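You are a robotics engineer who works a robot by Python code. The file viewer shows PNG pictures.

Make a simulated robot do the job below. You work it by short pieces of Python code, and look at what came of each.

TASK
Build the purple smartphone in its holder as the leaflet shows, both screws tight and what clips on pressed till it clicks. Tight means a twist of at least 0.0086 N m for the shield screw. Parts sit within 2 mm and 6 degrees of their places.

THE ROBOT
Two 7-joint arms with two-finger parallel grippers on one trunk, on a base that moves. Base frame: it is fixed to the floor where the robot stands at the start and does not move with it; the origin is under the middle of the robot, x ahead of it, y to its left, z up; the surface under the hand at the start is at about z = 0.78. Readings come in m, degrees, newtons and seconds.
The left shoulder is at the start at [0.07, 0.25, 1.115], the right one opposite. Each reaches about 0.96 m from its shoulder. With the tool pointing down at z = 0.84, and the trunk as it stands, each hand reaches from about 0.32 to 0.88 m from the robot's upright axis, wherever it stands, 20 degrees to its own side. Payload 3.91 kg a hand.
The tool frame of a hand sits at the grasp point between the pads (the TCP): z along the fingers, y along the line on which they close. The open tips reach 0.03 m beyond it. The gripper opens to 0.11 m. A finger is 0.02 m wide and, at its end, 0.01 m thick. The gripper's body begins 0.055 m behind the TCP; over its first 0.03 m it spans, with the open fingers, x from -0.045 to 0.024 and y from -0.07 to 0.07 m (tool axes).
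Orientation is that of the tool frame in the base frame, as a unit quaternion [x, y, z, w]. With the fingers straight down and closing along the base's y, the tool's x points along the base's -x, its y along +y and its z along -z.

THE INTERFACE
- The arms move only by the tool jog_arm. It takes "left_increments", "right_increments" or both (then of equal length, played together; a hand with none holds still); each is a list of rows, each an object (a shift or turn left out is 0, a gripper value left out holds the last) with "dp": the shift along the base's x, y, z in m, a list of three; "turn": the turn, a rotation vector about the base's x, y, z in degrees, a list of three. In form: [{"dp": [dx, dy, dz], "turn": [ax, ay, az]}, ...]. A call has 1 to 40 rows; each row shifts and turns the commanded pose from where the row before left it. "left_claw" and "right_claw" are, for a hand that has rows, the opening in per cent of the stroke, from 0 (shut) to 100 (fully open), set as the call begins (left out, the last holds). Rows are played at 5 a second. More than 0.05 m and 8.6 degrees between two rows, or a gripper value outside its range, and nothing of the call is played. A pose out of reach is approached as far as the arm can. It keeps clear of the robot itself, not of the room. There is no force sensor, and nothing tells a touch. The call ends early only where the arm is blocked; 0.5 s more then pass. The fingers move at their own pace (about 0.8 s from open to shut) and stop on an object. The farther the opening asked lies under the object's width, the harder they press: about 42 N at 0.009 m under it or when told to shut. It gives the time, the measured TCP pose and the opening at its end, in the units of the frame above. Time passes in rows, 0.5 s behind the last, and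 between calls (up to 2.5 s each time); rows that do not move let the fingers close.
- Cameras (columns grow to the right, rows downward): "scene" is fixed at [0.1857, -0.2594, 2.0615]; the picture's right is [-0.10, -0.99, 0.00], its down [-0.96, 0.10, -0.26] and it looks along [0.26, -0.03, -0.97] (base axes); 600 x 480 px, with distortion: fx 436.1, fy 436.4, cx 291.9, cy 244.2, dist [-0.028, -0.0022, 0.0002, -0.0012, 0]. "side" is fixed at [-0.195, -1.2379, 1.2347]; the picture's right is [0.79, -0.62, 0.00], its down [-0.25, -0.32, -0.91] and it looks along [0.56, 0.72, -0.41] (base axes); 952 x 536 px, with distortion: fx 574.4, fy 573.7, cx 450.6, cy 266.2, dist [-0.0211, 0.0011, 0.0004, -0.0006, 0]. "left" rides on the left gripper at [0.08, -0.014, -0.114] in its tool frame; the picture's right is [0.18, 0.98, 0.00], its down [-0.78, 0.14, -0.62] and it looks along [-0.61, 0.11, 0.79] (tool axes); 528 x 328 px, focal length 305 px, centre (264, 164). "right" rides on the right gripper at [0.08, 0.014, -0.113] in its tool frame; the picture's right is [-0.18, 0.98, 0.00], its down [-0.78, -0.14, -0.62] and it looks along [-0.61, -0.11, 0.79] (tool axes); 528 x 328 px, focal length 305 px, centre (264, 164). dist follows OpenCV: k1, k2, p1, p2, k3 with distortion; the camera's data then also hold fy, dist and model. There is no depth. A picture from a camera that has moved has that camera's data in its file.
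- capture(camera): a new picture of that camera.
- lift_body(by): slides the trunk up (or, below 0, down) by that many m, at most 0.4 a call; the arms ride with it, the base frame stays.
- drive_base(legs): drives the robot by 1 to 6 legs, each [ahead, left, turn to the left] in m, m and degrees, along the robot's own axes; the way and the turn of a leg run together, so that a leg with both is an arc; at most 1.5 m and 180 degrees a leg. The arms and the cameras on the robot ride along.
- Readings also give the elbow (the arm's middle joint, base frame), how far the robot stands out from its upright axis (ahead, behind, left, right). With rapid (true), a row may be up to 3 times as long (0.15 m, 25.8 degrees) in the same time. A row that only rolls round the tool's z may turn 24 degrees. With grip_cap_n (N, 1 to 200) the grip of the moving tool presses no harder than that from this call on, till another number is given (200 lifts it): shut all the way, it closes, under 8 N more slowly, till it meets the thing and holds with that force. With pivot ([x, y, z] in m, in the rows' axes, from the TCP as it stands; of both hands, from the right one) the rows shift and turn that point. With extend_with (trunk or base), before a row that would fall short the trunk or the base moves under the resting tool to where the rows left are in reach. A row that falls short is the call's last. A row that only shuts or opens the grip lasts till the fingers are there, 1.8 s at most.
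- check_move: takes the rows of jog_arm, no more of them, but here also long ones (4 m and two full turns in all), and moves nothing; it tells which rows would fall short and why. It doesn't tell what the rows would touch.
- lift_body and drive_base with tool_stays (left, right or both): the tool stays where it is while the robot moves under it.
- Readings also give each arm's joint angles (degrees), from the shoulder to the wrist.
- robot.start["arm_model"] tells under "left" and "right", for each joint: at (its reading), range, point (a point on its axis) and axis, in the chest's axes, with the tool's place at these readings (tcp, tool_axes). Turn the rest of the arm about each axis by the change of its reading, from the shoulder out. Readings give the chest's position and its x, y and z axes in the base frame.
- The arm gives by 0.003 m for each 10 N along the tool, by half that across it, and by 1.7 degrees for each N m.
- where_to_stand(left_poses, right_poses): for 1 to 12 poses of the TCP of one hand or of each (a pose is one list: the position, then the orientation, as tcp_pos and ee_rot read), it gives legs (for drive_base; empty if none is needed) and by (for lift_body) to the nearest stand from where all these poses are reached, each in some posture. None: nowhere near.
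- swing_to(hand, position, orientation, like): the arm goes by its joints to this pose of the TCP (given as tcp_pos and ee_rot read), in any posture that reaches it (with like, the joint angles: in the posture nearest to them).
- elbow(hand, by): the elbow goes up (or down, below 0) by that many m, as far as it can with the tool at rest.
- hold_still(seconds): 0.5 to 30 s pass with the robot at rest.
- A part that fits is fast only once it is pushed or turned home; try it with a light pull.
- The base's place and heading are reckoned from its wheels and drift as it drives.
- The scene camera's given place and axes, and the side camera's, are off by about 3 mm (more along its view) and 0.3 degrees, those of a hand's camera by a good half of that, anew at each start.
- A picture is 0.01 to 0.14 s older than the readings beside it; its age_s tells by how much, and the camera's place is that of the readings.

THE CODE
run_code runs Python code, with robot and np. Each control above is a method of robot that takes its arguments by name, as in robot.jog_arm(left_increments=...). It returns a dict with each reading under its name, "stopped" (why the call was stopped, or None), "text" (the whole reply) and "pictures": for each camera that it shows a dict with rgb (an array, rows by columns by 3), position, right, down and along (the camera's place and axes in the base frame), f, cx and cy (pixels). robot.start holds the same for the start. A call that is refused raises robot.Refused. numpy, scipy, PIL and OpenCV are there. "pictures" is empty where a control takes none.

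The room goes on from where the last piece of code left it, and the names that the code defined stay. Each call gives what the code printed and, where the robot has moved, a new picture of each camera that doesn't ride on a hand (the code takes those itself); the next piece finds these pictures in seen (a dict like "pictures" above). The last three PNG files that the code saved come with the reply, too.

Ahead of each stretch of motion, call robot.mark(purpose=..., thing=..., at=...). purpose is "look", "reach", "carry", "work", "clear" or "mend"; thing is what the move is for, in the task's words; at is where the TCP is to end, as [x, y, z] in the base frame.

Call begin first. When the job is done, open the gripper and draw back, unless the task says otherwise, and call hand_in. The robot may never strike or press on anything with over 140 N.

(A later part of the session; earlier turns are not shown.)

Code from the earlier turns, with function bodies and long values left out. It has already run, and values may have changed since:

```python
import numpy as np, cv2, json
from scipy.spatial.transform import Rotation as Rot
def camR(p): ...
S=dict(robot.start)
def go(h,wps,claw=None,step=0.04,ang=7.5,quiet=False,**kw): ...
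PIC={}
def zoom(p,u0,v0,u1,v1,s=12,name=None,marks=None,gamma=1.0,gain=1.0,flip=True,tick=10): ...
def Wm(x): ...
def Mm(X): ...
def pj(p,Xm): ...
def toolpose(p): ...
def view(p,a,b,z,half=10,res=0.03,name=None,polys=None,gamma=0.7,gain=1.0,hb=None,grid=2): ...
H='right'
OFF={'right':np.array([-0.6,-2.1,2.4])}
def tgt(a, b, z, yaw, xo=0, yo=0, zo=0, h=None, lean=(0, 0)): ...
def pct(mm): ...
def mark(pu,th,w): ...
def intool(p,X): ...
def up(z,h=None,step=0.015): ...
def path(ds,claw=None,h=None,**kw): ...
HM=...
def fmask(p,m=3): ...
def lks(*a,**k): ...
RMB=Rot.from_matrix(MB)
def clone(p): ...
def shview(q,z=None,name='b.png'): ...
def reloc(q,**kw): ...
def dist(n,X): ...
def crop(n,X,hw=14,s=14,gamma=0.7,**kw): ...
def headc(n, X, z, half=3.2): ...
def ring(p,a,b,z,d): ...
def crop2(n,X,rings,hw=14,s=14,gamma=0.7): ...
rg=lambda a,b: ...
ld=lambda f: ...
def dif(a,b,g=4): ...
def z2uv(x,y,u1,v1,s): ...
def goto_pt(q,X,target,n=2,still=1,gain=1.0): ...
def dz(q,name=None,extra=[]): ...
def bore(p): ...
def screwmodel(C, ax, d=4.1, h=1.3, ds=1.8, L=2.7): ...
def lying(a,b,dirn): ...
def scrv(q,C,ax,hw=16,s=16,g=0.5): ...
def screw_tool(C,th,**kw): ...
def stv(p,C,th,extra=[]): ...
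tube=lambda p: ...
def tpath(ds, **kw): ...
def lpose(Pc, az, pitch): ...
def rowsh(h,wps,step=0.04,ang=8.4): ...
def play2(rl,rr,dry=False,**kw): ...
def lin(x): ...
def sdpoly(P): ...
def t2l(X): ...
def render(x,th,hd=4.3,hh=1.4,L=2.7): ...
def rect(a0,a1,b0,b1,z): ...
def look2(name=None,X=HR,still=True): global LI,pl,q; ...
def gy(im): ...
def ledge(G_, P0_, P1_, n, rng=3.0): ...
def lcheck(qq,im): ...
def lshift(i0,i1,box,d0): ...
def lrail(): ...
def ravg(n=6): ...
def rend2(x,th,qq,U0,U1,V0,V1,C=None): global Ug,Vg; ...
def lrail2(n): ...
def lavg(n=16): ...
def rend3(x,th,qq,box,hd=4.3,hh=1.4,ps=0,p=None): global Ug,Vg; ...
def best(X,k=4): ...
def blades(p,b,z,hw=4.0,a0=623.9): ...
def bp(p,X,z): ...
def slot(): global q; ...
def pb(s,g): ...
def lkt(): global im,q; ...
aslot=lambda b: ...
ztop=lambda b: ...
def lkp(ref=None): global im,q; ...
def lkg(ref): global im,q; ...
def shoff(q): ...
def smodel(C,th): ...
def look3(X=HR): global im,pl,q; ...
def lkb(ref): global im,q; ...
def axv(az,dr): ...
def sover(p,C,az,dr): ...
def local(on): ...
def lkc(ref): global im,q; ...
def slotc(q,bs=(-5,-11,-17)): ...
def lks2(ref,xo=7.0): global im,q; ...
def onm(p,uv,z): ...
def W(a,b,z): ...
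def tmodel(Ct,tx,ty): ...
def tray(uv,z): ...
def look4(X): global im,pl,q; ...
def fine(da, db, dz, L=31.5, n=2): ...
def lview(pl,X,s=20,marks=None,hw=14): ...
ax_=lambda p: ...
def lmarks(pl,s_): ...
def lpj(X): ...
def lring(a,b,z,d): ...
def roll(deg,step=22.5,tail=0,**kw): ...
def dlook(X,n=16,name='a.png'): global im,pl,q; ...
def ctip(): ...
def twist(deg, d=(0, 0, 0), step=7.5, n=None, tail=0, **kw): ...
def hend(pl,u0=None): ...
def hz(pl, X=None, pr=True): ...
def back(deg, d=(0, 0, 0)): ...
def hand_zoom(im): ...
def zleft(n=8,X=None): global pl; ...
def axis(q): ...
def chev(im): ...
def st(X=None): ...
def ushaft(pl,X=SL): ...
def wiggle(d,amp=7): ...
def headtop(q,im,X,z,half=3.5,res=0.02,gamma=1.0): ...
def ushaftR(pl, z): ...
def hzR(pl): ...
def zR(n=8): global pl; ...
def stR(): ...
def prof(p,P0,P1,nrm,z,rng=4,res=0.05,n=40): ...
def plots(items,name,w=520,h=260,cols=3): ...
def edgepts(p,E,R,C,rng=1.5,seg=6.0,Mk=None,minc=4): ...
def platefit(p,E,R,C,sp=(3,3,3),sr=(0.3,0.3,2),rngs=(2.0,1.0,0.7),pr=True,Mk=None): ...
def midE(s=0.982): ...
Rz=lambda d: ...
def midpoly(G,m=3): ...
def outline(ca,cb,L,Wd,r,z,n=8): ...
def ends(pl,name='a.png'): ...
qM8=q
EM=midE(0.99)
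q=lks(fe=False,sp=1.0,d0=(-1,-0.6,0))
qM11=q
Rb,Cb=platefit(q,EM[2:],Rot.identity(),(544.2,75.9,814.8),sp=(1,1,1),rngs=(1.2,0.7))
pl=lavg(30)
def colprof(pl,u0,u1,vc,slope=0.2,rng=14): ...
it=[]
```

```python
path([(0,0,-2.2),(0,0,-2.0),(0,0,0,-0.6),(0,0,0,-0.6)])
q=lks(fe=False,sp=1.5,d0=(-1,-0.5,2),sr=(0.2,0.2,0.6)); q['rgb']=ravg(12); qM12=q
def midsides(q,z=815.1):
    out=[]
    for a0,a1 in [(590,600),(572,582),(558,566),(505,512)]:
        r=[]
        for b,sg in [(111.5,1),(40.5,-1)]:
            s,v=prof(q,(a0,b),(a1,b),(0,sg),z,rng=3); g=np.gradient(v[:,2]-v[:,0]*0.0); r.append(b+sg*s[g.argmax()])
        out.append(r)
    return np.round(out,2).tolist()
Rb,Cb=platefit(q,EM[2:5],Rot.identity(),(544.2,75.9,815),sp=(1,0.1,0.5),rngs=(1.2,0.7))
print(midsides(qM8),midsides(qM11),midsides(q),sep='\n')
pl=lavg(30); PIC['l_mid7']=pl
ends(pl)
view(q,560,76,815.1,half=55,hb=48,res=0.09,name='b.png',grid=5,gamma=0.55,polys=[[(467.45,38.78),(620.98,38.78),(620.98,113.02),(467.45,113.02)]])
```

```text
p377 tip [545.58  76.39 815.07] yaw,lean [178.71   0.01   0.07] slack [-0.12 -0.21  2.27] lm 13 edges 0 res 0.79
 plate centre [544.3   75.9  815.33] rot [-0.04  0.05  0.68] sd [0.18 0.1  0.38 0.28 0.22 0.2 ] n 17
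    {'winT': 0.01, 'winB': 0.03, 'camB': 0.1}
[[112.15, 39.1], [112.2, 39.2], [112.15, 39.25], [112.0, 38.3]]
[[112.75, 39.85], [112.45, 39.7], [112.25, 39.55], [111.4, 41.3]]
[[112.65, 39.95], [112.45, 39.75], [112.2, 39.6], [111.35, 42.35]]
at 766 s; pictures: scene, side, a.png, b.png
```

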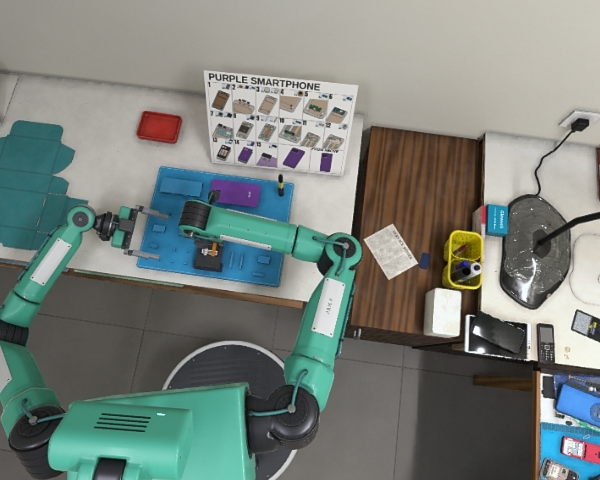

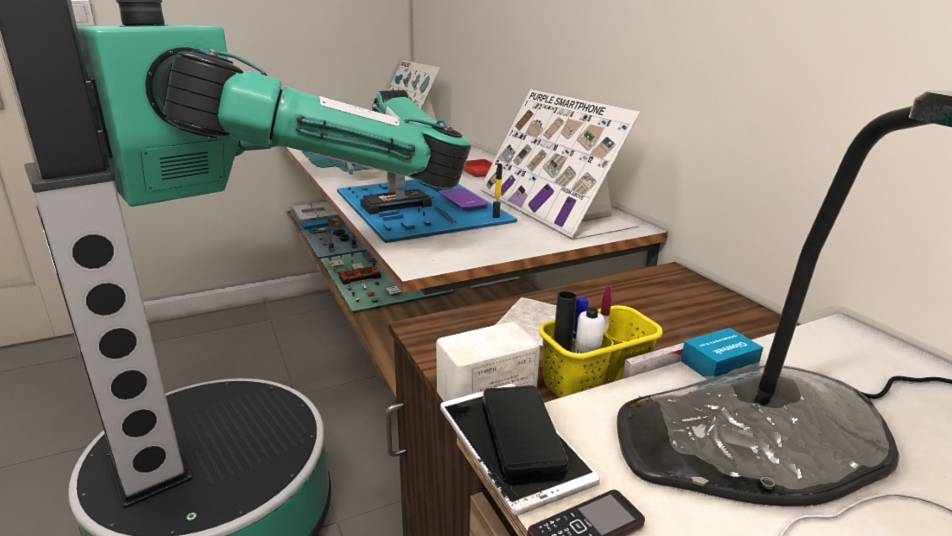

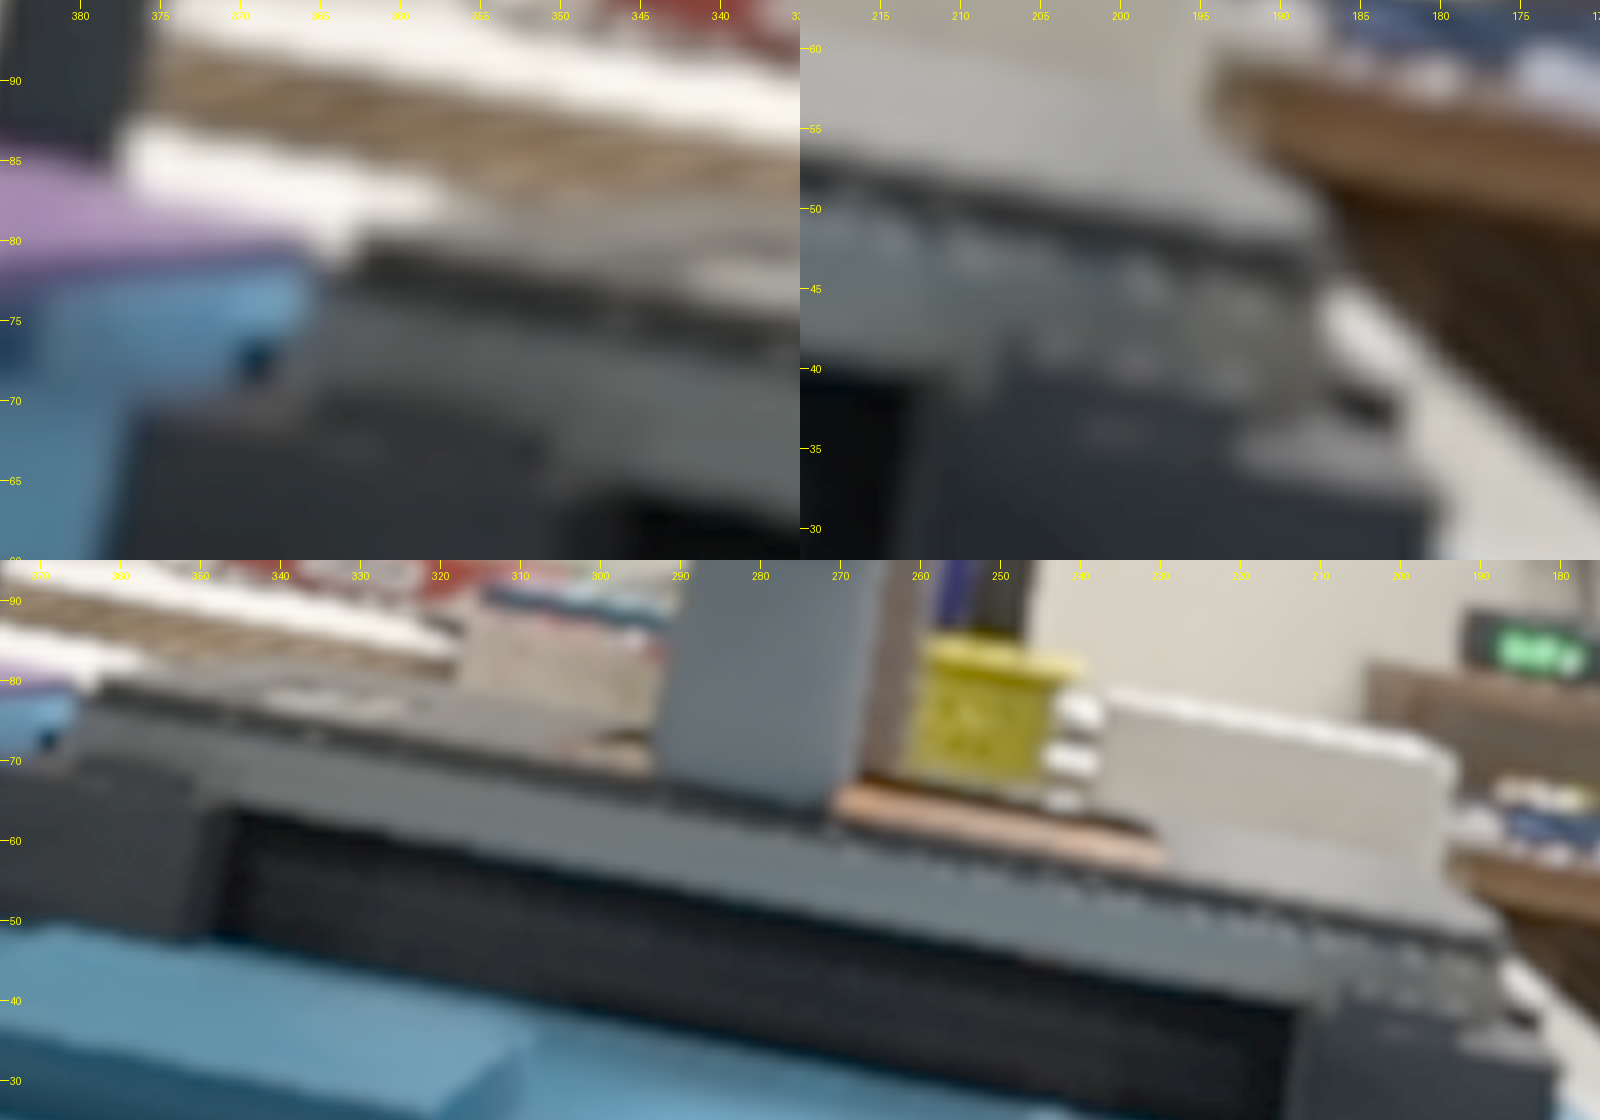

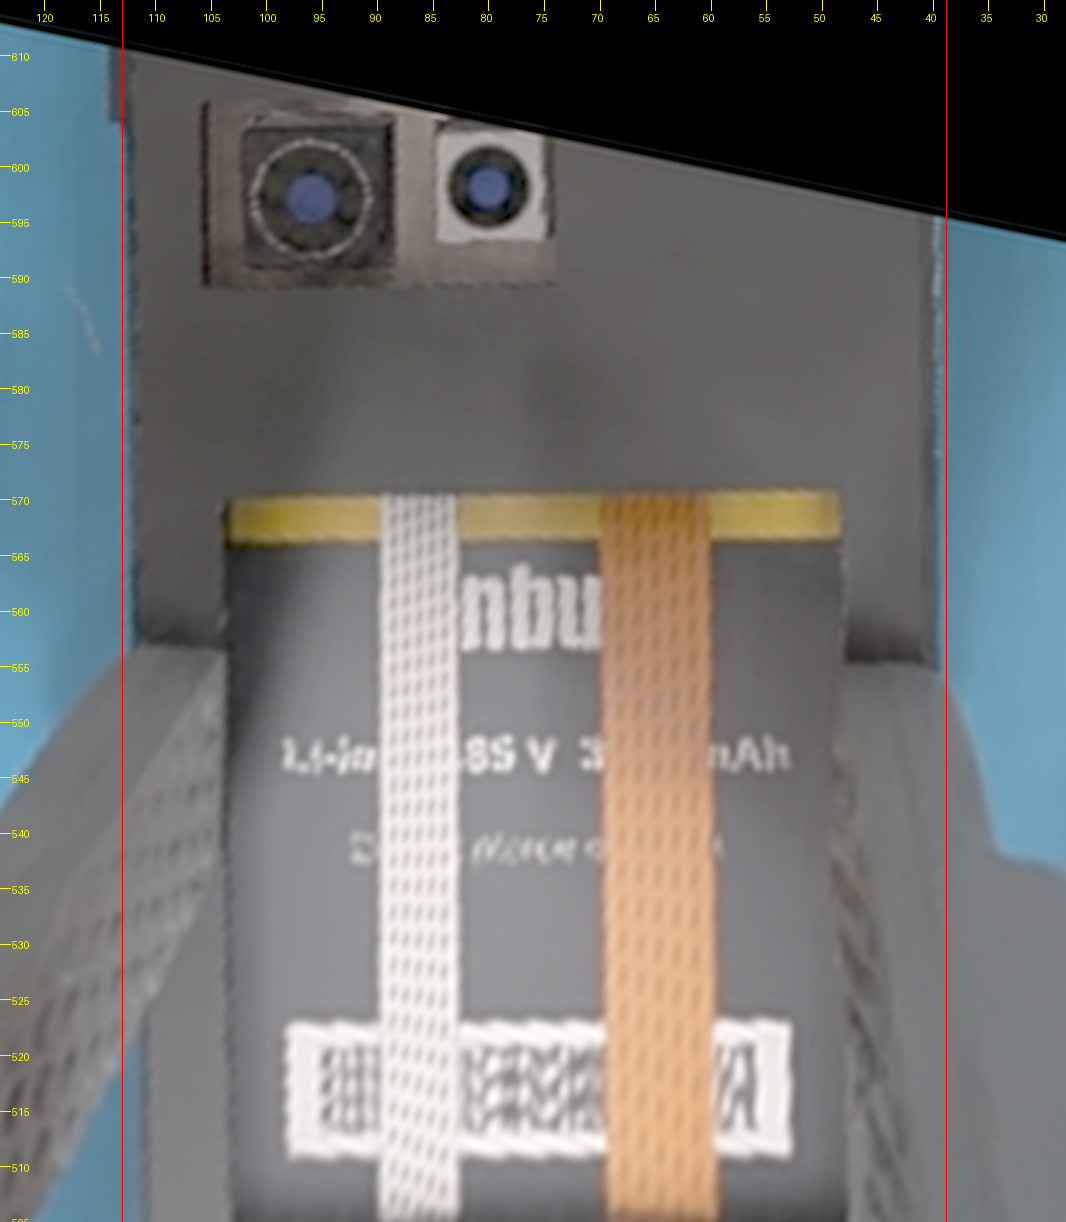

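```python
path([(0,0,-2.0),(0,0,-2.0),(0,0,-1.8)])
q=lks(fe=False,sp=1.5,d0=(-0.3,-0.3,8),sr=(0.2,0.2,0.6)); q['rgb']=ravg(12); qM13=q
print(midsides(q))
pl=lavg(30); PIC['l_mid8']=pl
it=[]
for (u0,u1,vc) in [(305,325,68),(215,230,50)]:
    s,_=colprof(pl,u0,u1,vc); it.append((f'u{u0}-{u1} R=floating G=after first press B=now',s,np.c_[colprof(PIC['l_mid4'],u0,u1,vc)[1],colprof(PIC['l_mid6'],u0,u1,vc)[1],colprof(pl,u0,u1,vc)[1]]))
plots(it,'c.png',w=800,h=450,cols=2)
view(q,560,76,815.1,half=55,hb=48,res=0.09,name='b.png',grid=5,gamma=0.55,polys=[[(467.45,38.78),(620.98,38.78),(620.98,113.02),(467.45,113.02)]])
```

```text
p378 tip [545.47  76.44 814.73] yaw,lean [178.7    0.04   0.03] slack [-0.23 -0.16  7.73] lm 13 edges 0 res 0.94
[[112.55, 40.05], [112.35, 39.8], [112.2, 39.6], [111.35, 42.4]]
at 767 s; pictures: scene, side, c.png, b.png
```

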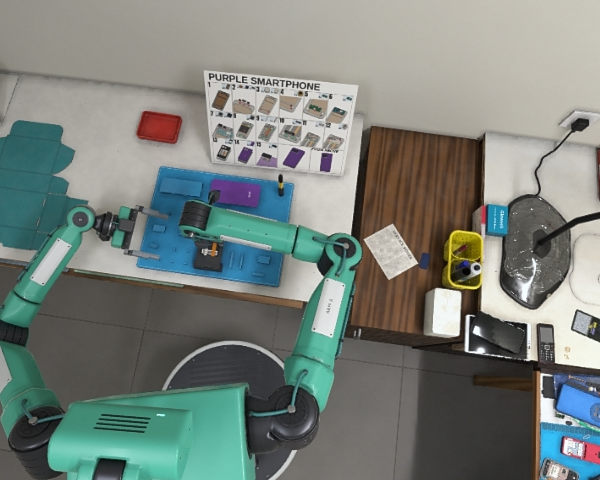

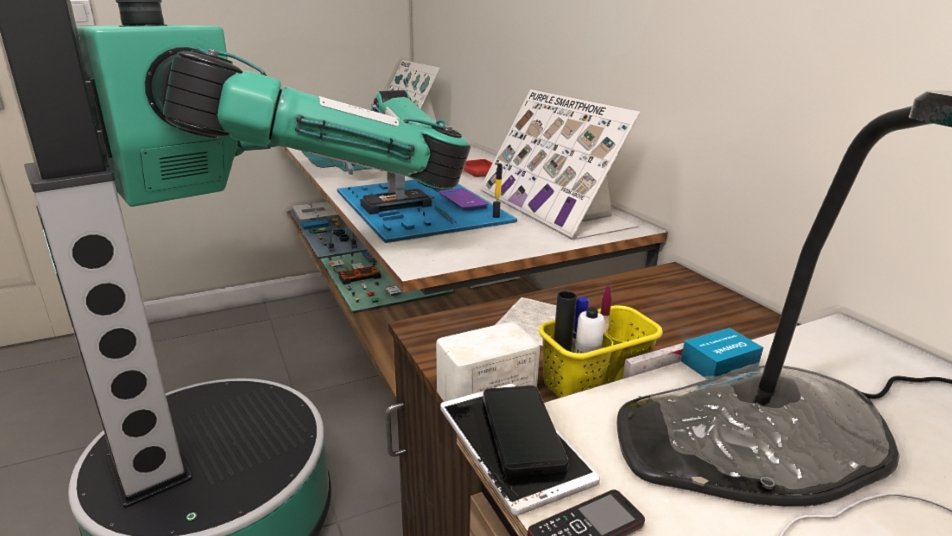

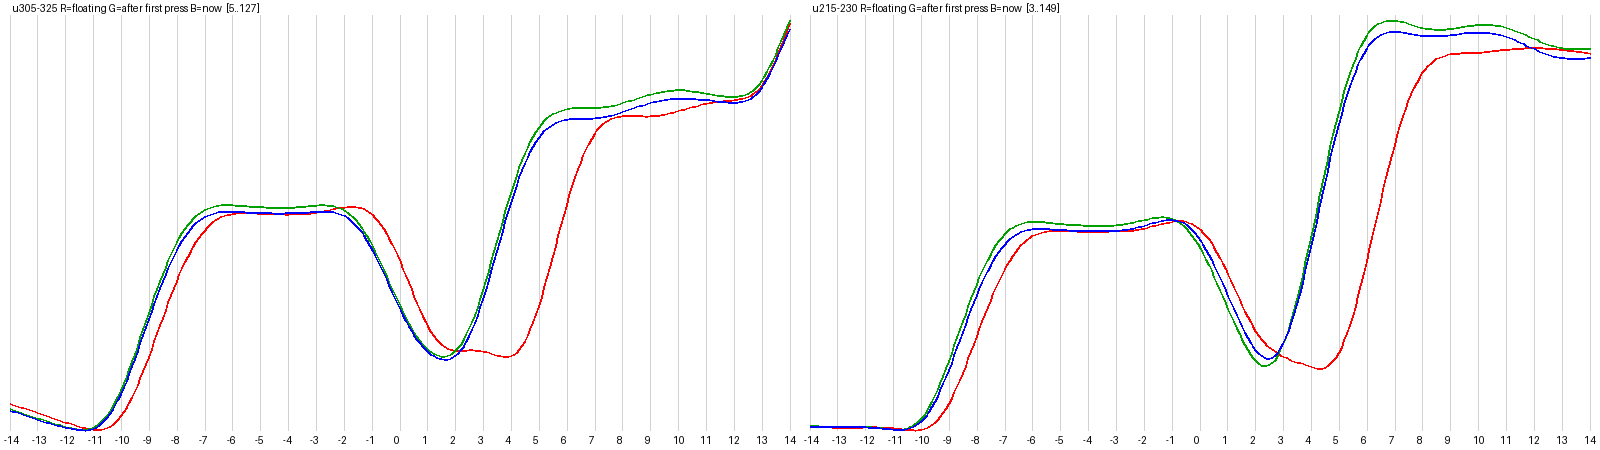

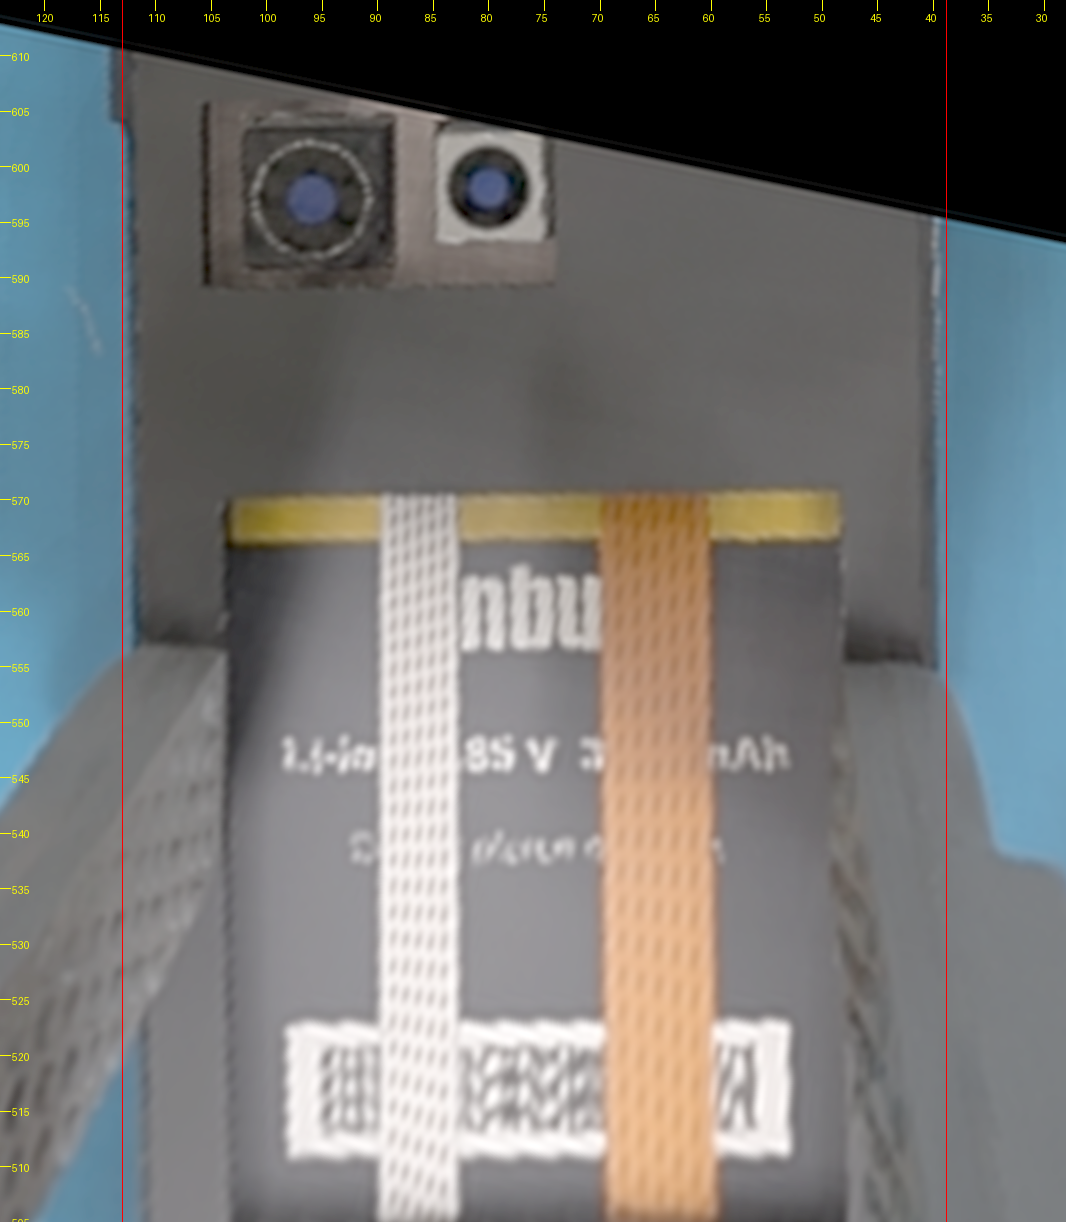

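```python
cand=[]
for n,p in PIC.items():
    if n=='tmp' or 'position' not in p or 'gap' not in p or p.get('hand')!='right': continue
    try:
        Mk=fmask(p,1); ok=[]
        for X in [(690,112,803),(740,112,803),(690,-38,803),(740,-38,803),(700,90,803),(676,40,803),(750,40,803)]:
            Xc=(Wm(np.array(X))-p['position'])@camR(p); uv=pj(p,np.array(X))
            ok.append(int(Xc[2]>0 and 1<uv[0]<526 and 1<uv[1]<326 and not Mk[int(uv[1]),int(uv[0])]))
        if sum(ok)>=3: cand.append((n,ok,Mm(p['position']).round(0).tolist(),len(p.get('lo',[]))))
    except Exception as e: pass
for c in cand: print(c)
view(PIC['M1'],714,37,803,half=48,hb=90,res=0.11,grid=10,gamma=0.6,name='a.png')
```

```text
('M1', [1, 1, 1, 0, 1, 1, 0], [601.0, 34.0, 965.0], 0)
('M2', [1, 0, 1, 0, 0, 1, 0], [536.0, 63.0, 966.0], 0)
('S0', [0, 0, 1, 1, 0, 0, 1], [435.0, -185.0, 1178.0], 0)
('e1', [1, 0, 1, 0, 1, 1, 0], [735.0, -20.0, 938.0], 4)
('e2', [1, 0, 1, 0, 1, 1, 0], [736.0, -18.0, 933.0], 3)
('p12', [0, 0, 1, 1, 0, 1, 0], [657.0, 94.0, 939.0], 3)
('p13', [0, 0, 1, 1, 0, 1, 0], [658.0, 95.0, 934.0], 3)
('p71', [1, 0, 0, 0, 1, 1, 0], [601.0, 156.0, 956.0], 1)
('p72', [1, 0, 0, 0, 1, 1, 0], [602.0, 156.0, 955.0], 1)
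('p73', [1, 0, 0, 0, 1, 1, 0], [602.0, 155.0, 955.0], 3)
('p74', [1, 0, 0, 0, 1, 1, 0], [611.0, 167.0, 955.0], 4)
('p75', [1, 0, 0, 0, 1, 1, 0], [609.0, 167.0, 954.0], 4)
('p76', [1, 0, 0, 0, 1, 1, 0], [610.0, 165.0, 952.0], 4)
('p90', [1, 0, 0, 0, 1, 1, 0], [614.0, 158.0, 958.0], 3)
('p91', [1, 0, 0, 0, 1, 1, 0], [615.0, 157.0, 957.0], 3)
('p92', [1, 0, 0, 0, 1, 1, 0], [615.0, 157.0, 956.0], 3)
('p93', [1, 0, 0, 0, 1, 1, 0], [614.0, 157.0, 954.0], 3)
('p94', [1, 0, 0, 0, 1, 1, 0], [613.0, 158.0, 954.0], 3)
('p95', [1, 0, 0, 0, 1, 1, 0], [614.0, 157.0, 957.0], 3)
('p130', [0, 0, 1, 0, 1, 1, 0], [530.0, 182.0, 990.0], 6)
('p132', [1, 0, 0, 0, 1, 0, 1], [599.0, 235.0, 964.0], 8)
('p173', [1, 1, 1, 1, 1, 1, 1], [802.0, -74.0, 1080.0], 1)
('p174', [1, 1, 1, 1, 1, 1, 1], [815.0, -122.0, 1070.0], 1)
('p175', [1, 0, 1, 1, 1, 1, 1], [815.0, -121.0, 990.0], 3)
('p176', [1, 0, 1, 1, 1, 1, 1], [814.0, -120.0, 989.0], 3)
('p177', [1, 0, 1, 1, 1, 1, 1], [814.0, -120.0, 989.0], 3)
('p178', [1, 1, 1, 1, 1, 1, 1], [815.0, -120.0, 1034.0], 7)
('p187', [1, 0, 1, 1, 1, 1, 1], [815.0, -120.0, 1030.0], 7)
('r2', [1, 0, 1, 1, 1, 1, 1], [815.0, -119.0, 1022.0], 0)
('r3', [1, 0, 1, 1, 1, 1, 1], [816.0, -120.0, 1018.0], 0)
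('r4', [1, 0, 1, 1, 1, 1, 1], [817.0, -119.0, 988.0], 0)
('r5', [1, 0, 1, 1, 1, 1, 1], [817.0, -119.0, 988.0], 0)
('p202', [1, 0, 0, 0, 1, 1, 1], [588.0, 157.0, 981.0], 14)
('p203', [1, 0, 0, 0, 1, 1, 1], [588.0, 157.0, 981.0], 13)
('p277', [0, 0, 1, 1, 0, 1, 0], [640.0, 82.0, 936.0], 7)
('p294', [1, 1, 1, 1, 1, 1, 1], [814.0, -121.0, 1071.0], 0)
('p295', [1, 0, 1, 1, 1, 1, 1], [811.0, -122.0, 988.0], 4)
('p296', [1, 0, 1, 1, 1, 1, 1], [811.0, -122.0, 989.0], 5)
('p297', [1, 0, 1, 1, 1, 1, 1], [813.0, -121.0, 988.0], 4)
('p298', [1, 0, 1, 1, 1, 1, 1], [814.0, -119.0, 989.0], 2)
('p300', [1, 0, 1, 1, 0, 1, 0], [502.0, 87.0, 1020.0], 10)
('p301', [0, 0, 1, 1, 1, 1, 1], [507.0, 68.0, 1016.0], 10)
('p302', [0, 0, 1, 1, 1, 1, 1], [507.0, 67.0, 1016.0], 10)
('p303', [0, 0, 1, 1, 1, 1, 1], [507.0, 68.0, 1015.0], 10)
('p304', [1, 1, 0, 0, 1, 1, 0], [552.0, 163.0, 1018.0], 10)
('p306', [0, 0, 1, 1, 0, 1, 1], [508.0, 68.0, 1016.0], 10)
('p307', [0, 0, 1, 1, 0, 1, 1], [507.0, 67.0, 1016.0], 10)
('p308', [0, 0, 1, 1, 0, 1, 1], [507.0, 67.0, 1013.0], 10)
('p310', [0, 0, 1, 1, 0, 1, 1], [507.0, 68.0, 1015.0], 10)
('p311', [0, 0, 1, 1, 0, 1, 1], [507.0, 67.0, 1014.0], 10)
('p313', [0, 0, 1, 1, 1, 1, 1], [508.0, 68.0, 1015.0], 10)
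('p314', [0, 0, 1, 1, 0, 1, 1], [508.0, 68.0, 1014.0], 10)
('p317', [0, 1, 1, 1, 1, 1, 1], [516.0, 52.0, 1014.0], 11)
('p318', [0, 1, 1, 1, 1, 1, 1], [515.0, 53.0, 1014.0], 10)
('p319', [0, 1, 1, 1, 1, 1, 1], [515.0, 53.0, 1013.0], 11)
('p320', [0, 1, 1, 1, 1, 1, 1], [514.0, 55.0, 1013.0], 10)
('p321', [0, 1, 1, 1, 1, 1, 1], [513.0, 55.0, 1013.0], 10)
('p327', [1, 1, 0, 0, 1, 0, 0], [573.0, 19.0, 1010.0], 17)
('p328', [1, 1, 0, 0, 1, 0, 0], [577.0, 20.0, 1011.0], 15)
('p329', [1, 1, 0, 0, 1, 0, 0], [575.0, 23.0, 1011.0], 16)
('p330', [1, 1, 0, 0, 1, 0, 0], [573.0, 25.0, 1012.0], 15)
('p331', [1, 1, 0, 0, 1, 0, 0], [575.0, 15.0, 1010.0], 3)
('p332', [1, 1, 0, 0, 1, 1, 0], [565.0, 21.0, 1010.0], 17)
('p333', [1, 1, 0, 0, 1, 0, 0], [578.0, 20.0, 1012.0], 17)
('p335', [1, 1, 0, 0, 1, 0, 0], [528.0, 92.0, 1016.0], 12)
('p336', [1, 1, 0, 0, 1, 0, 0], [529.0, 91.0, 1015.0], 12)
('p337', [1, 1, 0, 0, 1, 0, 0], [529.0, 91.0, 1013.0], 12)
('p338', [1, 1, 0, 0, 1, 0, 0], [528.0, 91.0, 1013.0], 12)
('p339', [1, 1, 0, 0, 1, 1, 0], [619.0, -27.0, 1012.0], 13)
('p340', [0, 0, 1, 1, 1, 0, 0], [524.0, 27.0, 1015.0], 11)
('p343', [1, 1, 0, 0, 1, 1, 0], [612.0, -32.0, 1009.0], 9)
('p346', [1, 1, 0, 0, 1, 1, 0], [616.0, -32.0, 1007.0], 9)
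('p348', [0, 0, 1, 1, 0, 1, 1], [530.0, 15.0, 1014.0], 10)
('p349', [0, 0, 1, 1, 0, 1, 1], [530.0, 16.0, 1013.0], 10)
('p350', [1, 1, 0, 0, 1, 1, 0], [617.0, -28.0, 1011.0], 13)
('p351', [0, 0, 1, 1, 1, 0, 0], [525.0, 28.0, 1013.0], 11)
('p354', [1, 1, 0, 0, 1, 1, 0], [620.0, -27.0, 1010.0], 13)
('p355', [0, 0, 1, 1, 1, 0, 0], [525.0, 30.0, 1013.0], 9)
('p356', [0, 0, 1, 1, 1, 0, 0], [523.0, 30.0, 1013.0], 10)
('p357', [0, 0, 1, 1, 1, 0, 0], [524.0, 30.0, 1011.0], 10)
('p360', [1, 0, 1, 1, 1, 1, 1], [812.0, -121.0, 1027.0], 7)
('p361', [1, 0, 1, 1, 1, 1, 1], [813.0, -115.0, 1023.0], 3)
('p362', [1, 0, 1, 1, 1, 1, 1], [813.0, -120.0, 1018.0], 5)
('p363', [1, 0, 1, 1, 1, 1, 1], [815.0, -121.0, 987.0], 3)
('p364', [1, 1, 1, 1, 1, 1, 1], [815.0, -120.0, 1072.0], 1)
at 767 s; pictures: a.png
```

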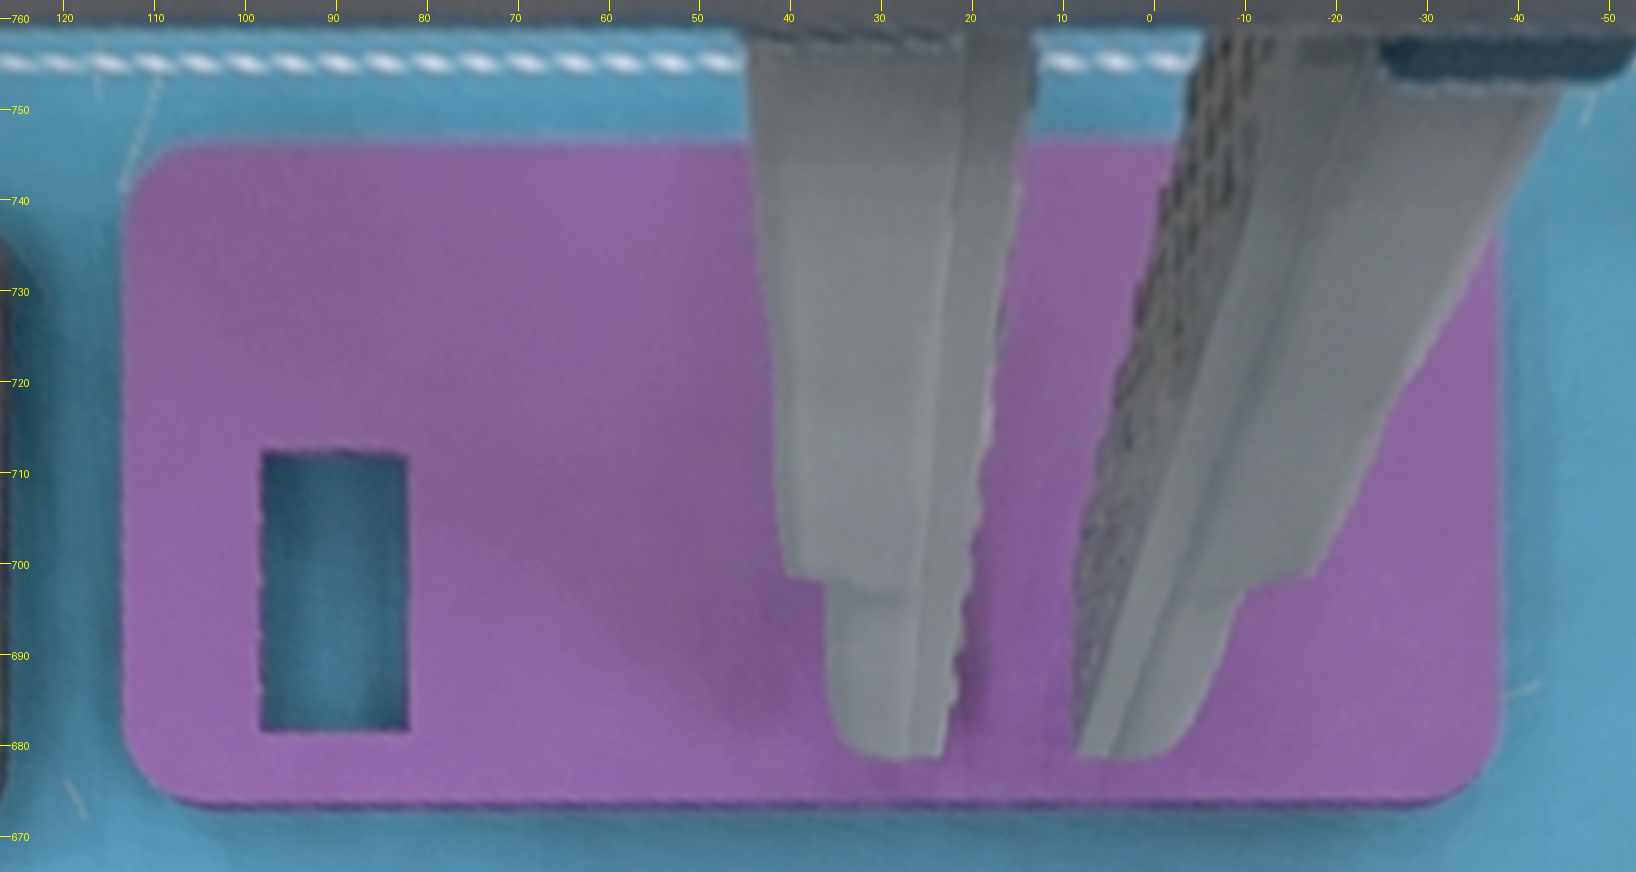

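```python
def covE(L=153.5,Wd=73.3,wu=(44.75,61.3),wv=(-2.35,28.8)):
    h,w=L/2,Wd/2
    return [(n,np.array(a,float),np.array(b,float),c) for n,a,b,c in [
     ('L',(-h+12,w,0),(h-12,w,0),(0,1,0)),('R',(-h+12,-w,0),(h-12,-w,0),(0,-1,0)),('T',(h,-w+11,0),(h,w-11,0),(1,0,0)),('Bo',(-h,-w+11,0),(-h,w-11,0),(-1,0,0)),
     ('wB',(wu[0],wv[0]+2,0),(wu[0],wv[1]-2,0),(1,0,0)),('wT',(wu[1],wv[0]+2,0),(wu[1],wv[1]-2,0),(-1,0,0)),
     ('wL',(wu[0]+2,wv[1],0),(wu[1]-2,wv[1],0),(0,-1,0)),('wR',(wu[0]+2,wv[0],0),(wu[1]-2,wv[0],0),(0,1,0))]]
EC=covE()
for n in ['M1','p178','p187','p360','p202','p132','p317','p339','p304','p130']:
    try:
        print(n,end=''); platefit(PIC[n],EC,Rz(90),(710.5,37.5,802),sp=(3,3,3),sr=(0.3,0.3,1),rngs=(2.5,1.2,0.8))
    except Exception as e: print(e)
```

```text
M1 plate centre [711.44  37.88 801.33] rot [-0.3   0.17 90.  ] sd [0.04 0.07 0.06 0.12 0.08 0.06] n 58
    {'L': -0.0, 'R': 0.02, 'T': -0.06, 'Bo': -0.0, 'wB': -0.0, 'wT': -0.12, 'wL': -0.18, 'wR': -0.1}
p178 plate centre [713.88  35.88 803.86] rot [-0.35  0.49 90.28] sd [0.09 0.12 0.22 0.08 0.11 0.04] n 69
    {'L': -0.05, 'R': 0.01, 'T': 0.02, 'Bo': -0.0, 'wB': 0.09, 'wT': 0.31, 'wL': -0.57, 'wR': 0.33}
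p187 plate centre [714.45  34.69 805.78] rot [-0.71  0.52 90.37] sd [0.09 0.13 0.23 0.08 0.12 0.04] n 68
    {'L': -0.03, 'R': 0.02, 'T': 0.04, 'Bo': 0.0, 'wB': 0.08, 'wT': 0.3, 'wL': -0.56, 'wR': 0.35}
p360 plate centre [713.7   35.87 803.66] rot [-0.21  0.57 90.35] sd [0.1  0.14 0.26 0.09 0.14 0.04] n 67
    {'L': -0.07, 'R': -0.0, 'T': 0.02, 'Bo': -0.0, 'wB': 0.05, 'wT': 0.24, 'wL': -0.58, 'wR': 0.31}
p202 plate centre [711.71  37.83 801.26] rot [-0.94 -0.61 90.28] sd [0.33 0.19 0.53 0.22 0.24 0.12] n 42
    {'L': -0.0, 'R': -0.03, 'T': -0.1, 'wB': 0.08, 'wT': 0.32, 'wL': -0.1, 'wR': -0.12}
p132 plate centre [712.23  36.22 799.05] rot [-0.02 -0.63 90.13] sd [0.5  0.58 0.55 0.29 0.16 0.15] n 20
    {'R': -0.0, 'T': -0.01, 'wB': 0.06, 'wT': -0.02, 'wR': 0.02}
p317 plate centre [710.57  37.22 801.11] rot [ 0.14  0.13 90.06] sd [0.09 0.06 0.09 0.1  0.04 0.09] n 66
    {'L': 0.0, 'R': 0.0, 'T': -0.02, 'Bo': 0.01, 'wB': 0.25, 'wT': 0.15, 'wL': 0.06, 'wR': -0.06}
p339 plate centre [710.86  37.22 803.16] rot [-0.52  0.01 89.97] sd [0.16 0.25 0.47 0.16 0.23 0.09] n 40
    {'L': -0.03, 'R': 0.0, 'T': -0.03, 'wB': 0.0, 'wT': -0.05, 'wL': -0.08, 'wR': -0.04}
p304 plate centre [711.54  36.06 794.03] rot [ 2.98 -3.13 89.1 ] sd [0.3  0.12 0.44 0.25 0.14 0.14] n 38
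    {'L': 0.01, 'R': -0.0, 'T': 0.02, 'wB': 0.07, 'wT': 0.09, 'wL': 0.08, 'wR': 0.01}
p130 plate centre [710.9   37.54 800.98] rot [ 0.15  0.11 89.85] sd [0.53 0.51 0.69 0.22 0.29 0.18] n 30
    {'L': -0.0, 'Bo': 0.02, 'wB': 0.03, 'wT': 0.14, 'wL': -0.01}
at 767 s; pictures: none, as the robot has not moved
```

```python
HM['phone']=(466,622,37,113,815.1); HM['mid']=(686,735,141,272,799.8); HM['cover']=(674,748,-39,114,801.2)
mark('clear','midframe',up(826))
OFF[H]=np.array([0.2,-1.0,4.9])
wC=tgt(711.1,37.5,807.3,-90)
u1=up(815.5,step=0.0045); u2=up(824,step=0.009)
go(H,[u1,u2],quiet=True)
mark('reach','back cover',tgt(711.1,37.5,797.3,-90))
go(H,[tgt(570,72,834,-168)+(0.025,),tgt(670,46,832,-112)+(0.03,),tgt(706,38.5,819,-92)+(0.02,),wC+(0.007,)],claw=pct(82),ang=8)
q=lks(fe=False,sp=1.5); q['rgb']=ravg(12); qC0=q
print([o[0] for o in q['lo']])
Rb,Cb=platefit(q,EC,Rz(90),(711.1,37.5,801.2),rngs=(2.5,1.2,0.8))
print(intool(q,Cb).round(2),(toolpose(q)[1].inv()*RMB.inv()*Rb).as_rotvec(degrees=True),S['right_finger_gap'])
pl=lavg(24); PIC['l_c0']=pl
zoom(pl,350,55,460,125,s=12,name='a.png',gamma=0.6)
zoom(q,0,0,528,240,s=3,name='b.png',gamma=0.6,flip=False,tick=20)
```

```text
right t 771.2 pos [ 0.6993 -0.1334  0.8354] err mm [-0.3 -1.2  3. ] rot err [-0.07  0.09 -0.42] gap 0.0815 stopped None
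  p379 tip [709.99  36.87 807.91] yaw,lean [-90.01  -0.    -0.01] slack [-1.11 -0.63  0.61] lm 1 edges 0 res 0.05
['lark']
 plate centre [711.84  38.67 802.86] rot [ 0.15 -0.23 90.55] sd [0.04 0.06 0.11 0.13 0.3  0.04] n 41
    {'L': -0.01, 'R': -0.0, 'wB': -0.0, 'wL': -0.36}
[ 1.81  1.86 35.05] [179.9455  -0.8834  -0.3909] 0.0815
at 772 s; pictures: scene, side, a.png, b.png
```

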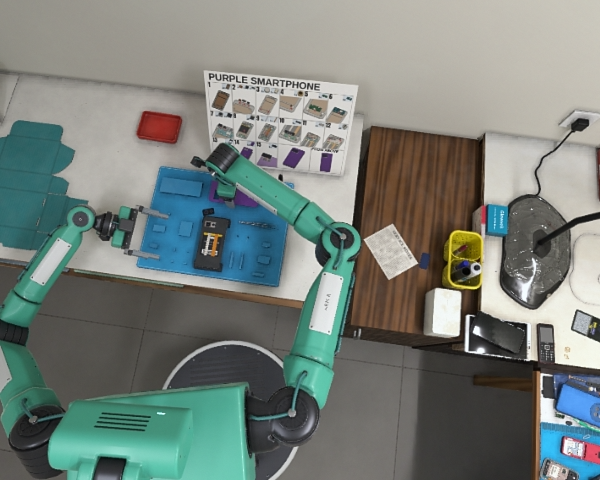

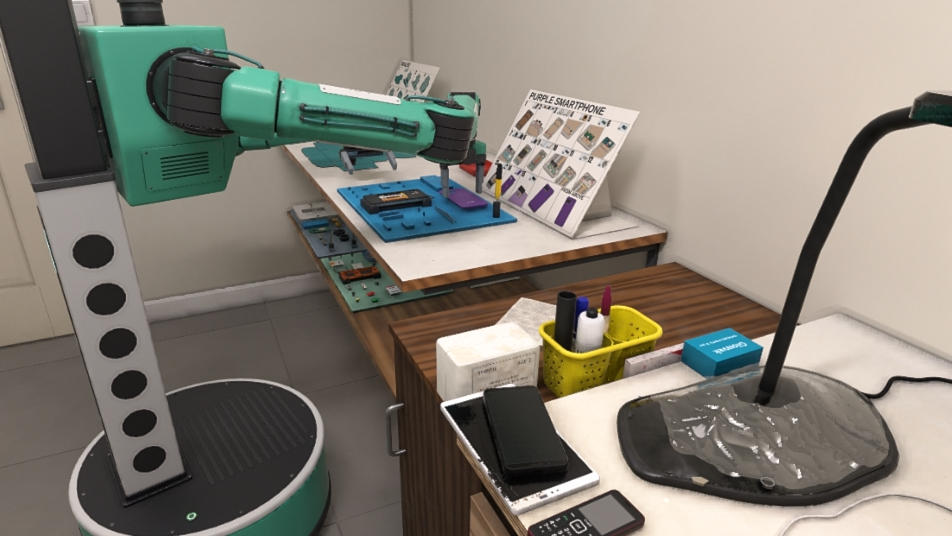

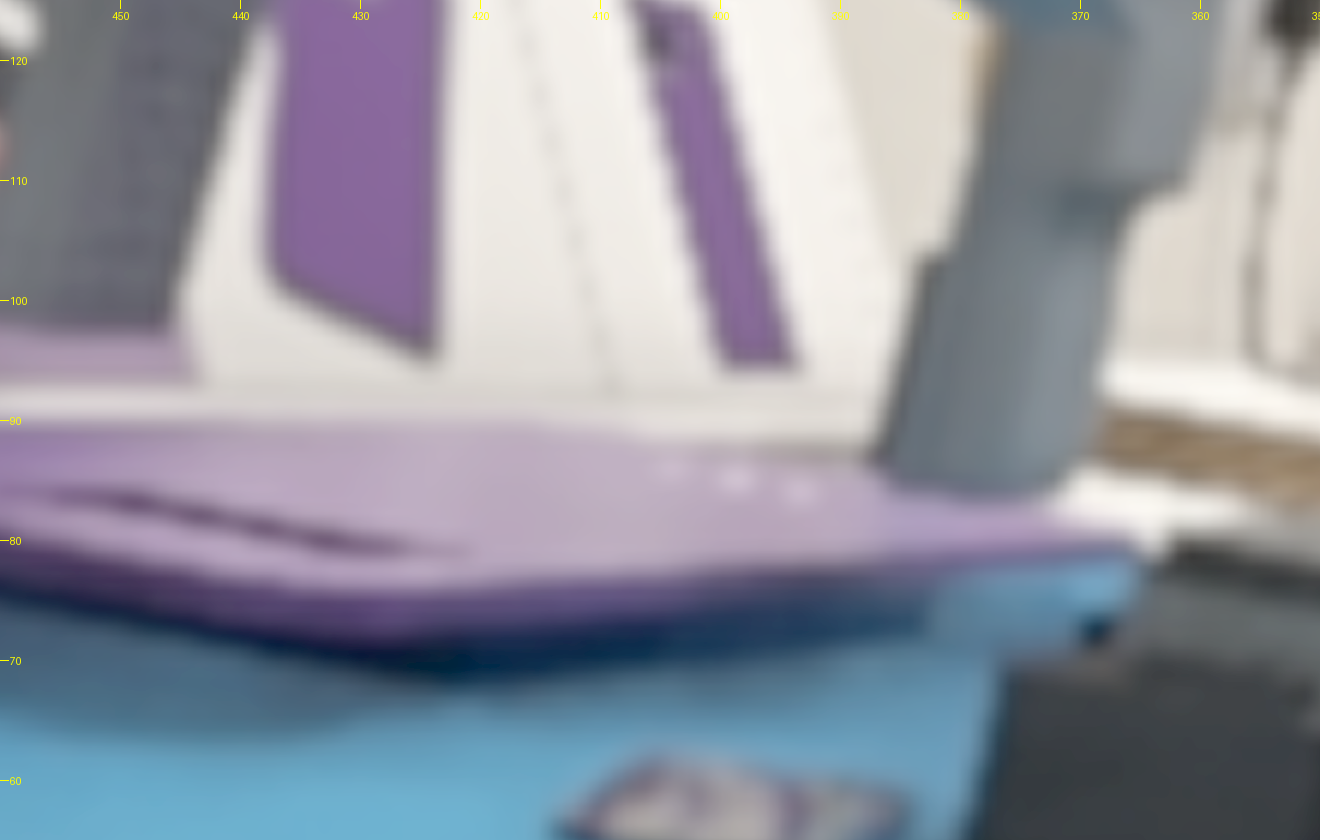

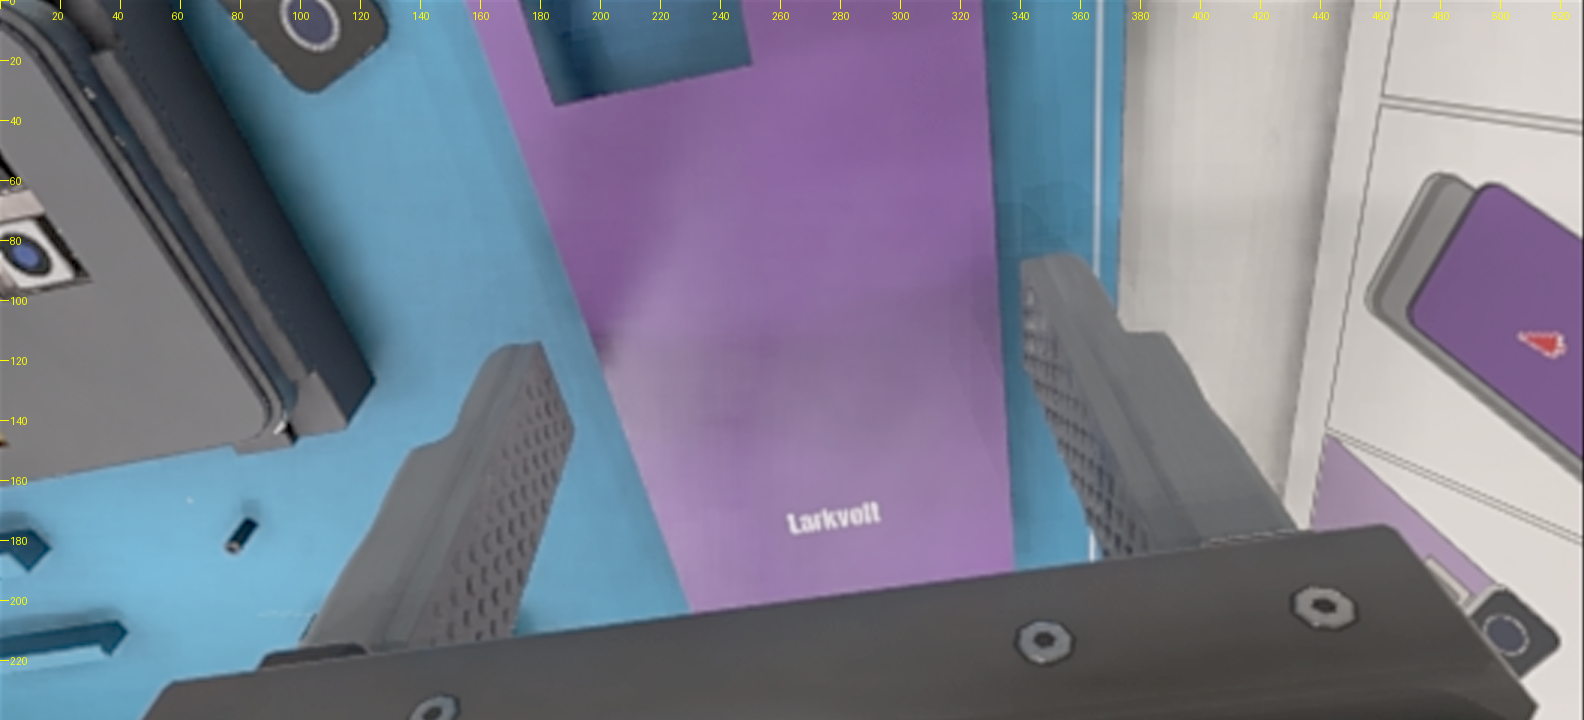

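```python
zoom(qC0,0,0,140,170,s=8,name='c.png',gamma=0.6,flip=False,tick=20)
path([(1.75,1.2,-3.0,0.5),(0,0,-3.7),(0,0,-3.5),(0,0,0)],claw=pct(78.5))
q=lks(fe=False,sp=1.5,d0=(-1,-0.6,0.6)); q['rgb']=ravg(12); qC1=q
EC=covE(Wd=74.1,wv=(-2.35,28.9))
Rb,Cb=platefit(q,EC,Rz(90.5),(711.7,38.3,801.3),rngs=(2.0,1.2,0.8))
print(intool(q,Cb).round(2),(toolpose(q)[1].inv()*RMB.inv()*Rb).as_rotvec(degrees=True),S['right_finger_gap'])
pl=lavg(24); PIC['l_c1']=pl
zoom(pl,350,55,460,125,s=12,name='a.png',gamma=0.6)
zoom(q,100,0,420,210,s=5,name='b.png',gamma=0.6,flip=False,tick=20)
```

```text
p380 tip [711.63  37.87 797.85] yaw,lean [-89.66   0.14   0.02] slack [-1.22 -0.83  0.75] lm 2 edges 0 res 0.11
 plate centre [711.79  38.28 801.14] rot [ 0.26 -0.32 90.42] sd [0.05 0.06 0.12 0.14 0.28 0.04] n 30
    {'L': -0.0, 'R': -0.01, 'wB': -0.01, 'wL': -0.52, 'wR': -0.08}
[ 0.41  0.17 26.71] [-179.8933    0.1215    0.5469] 0.0776
at 773 s; pictures: scene, side, c.png, a.png, b.png
```

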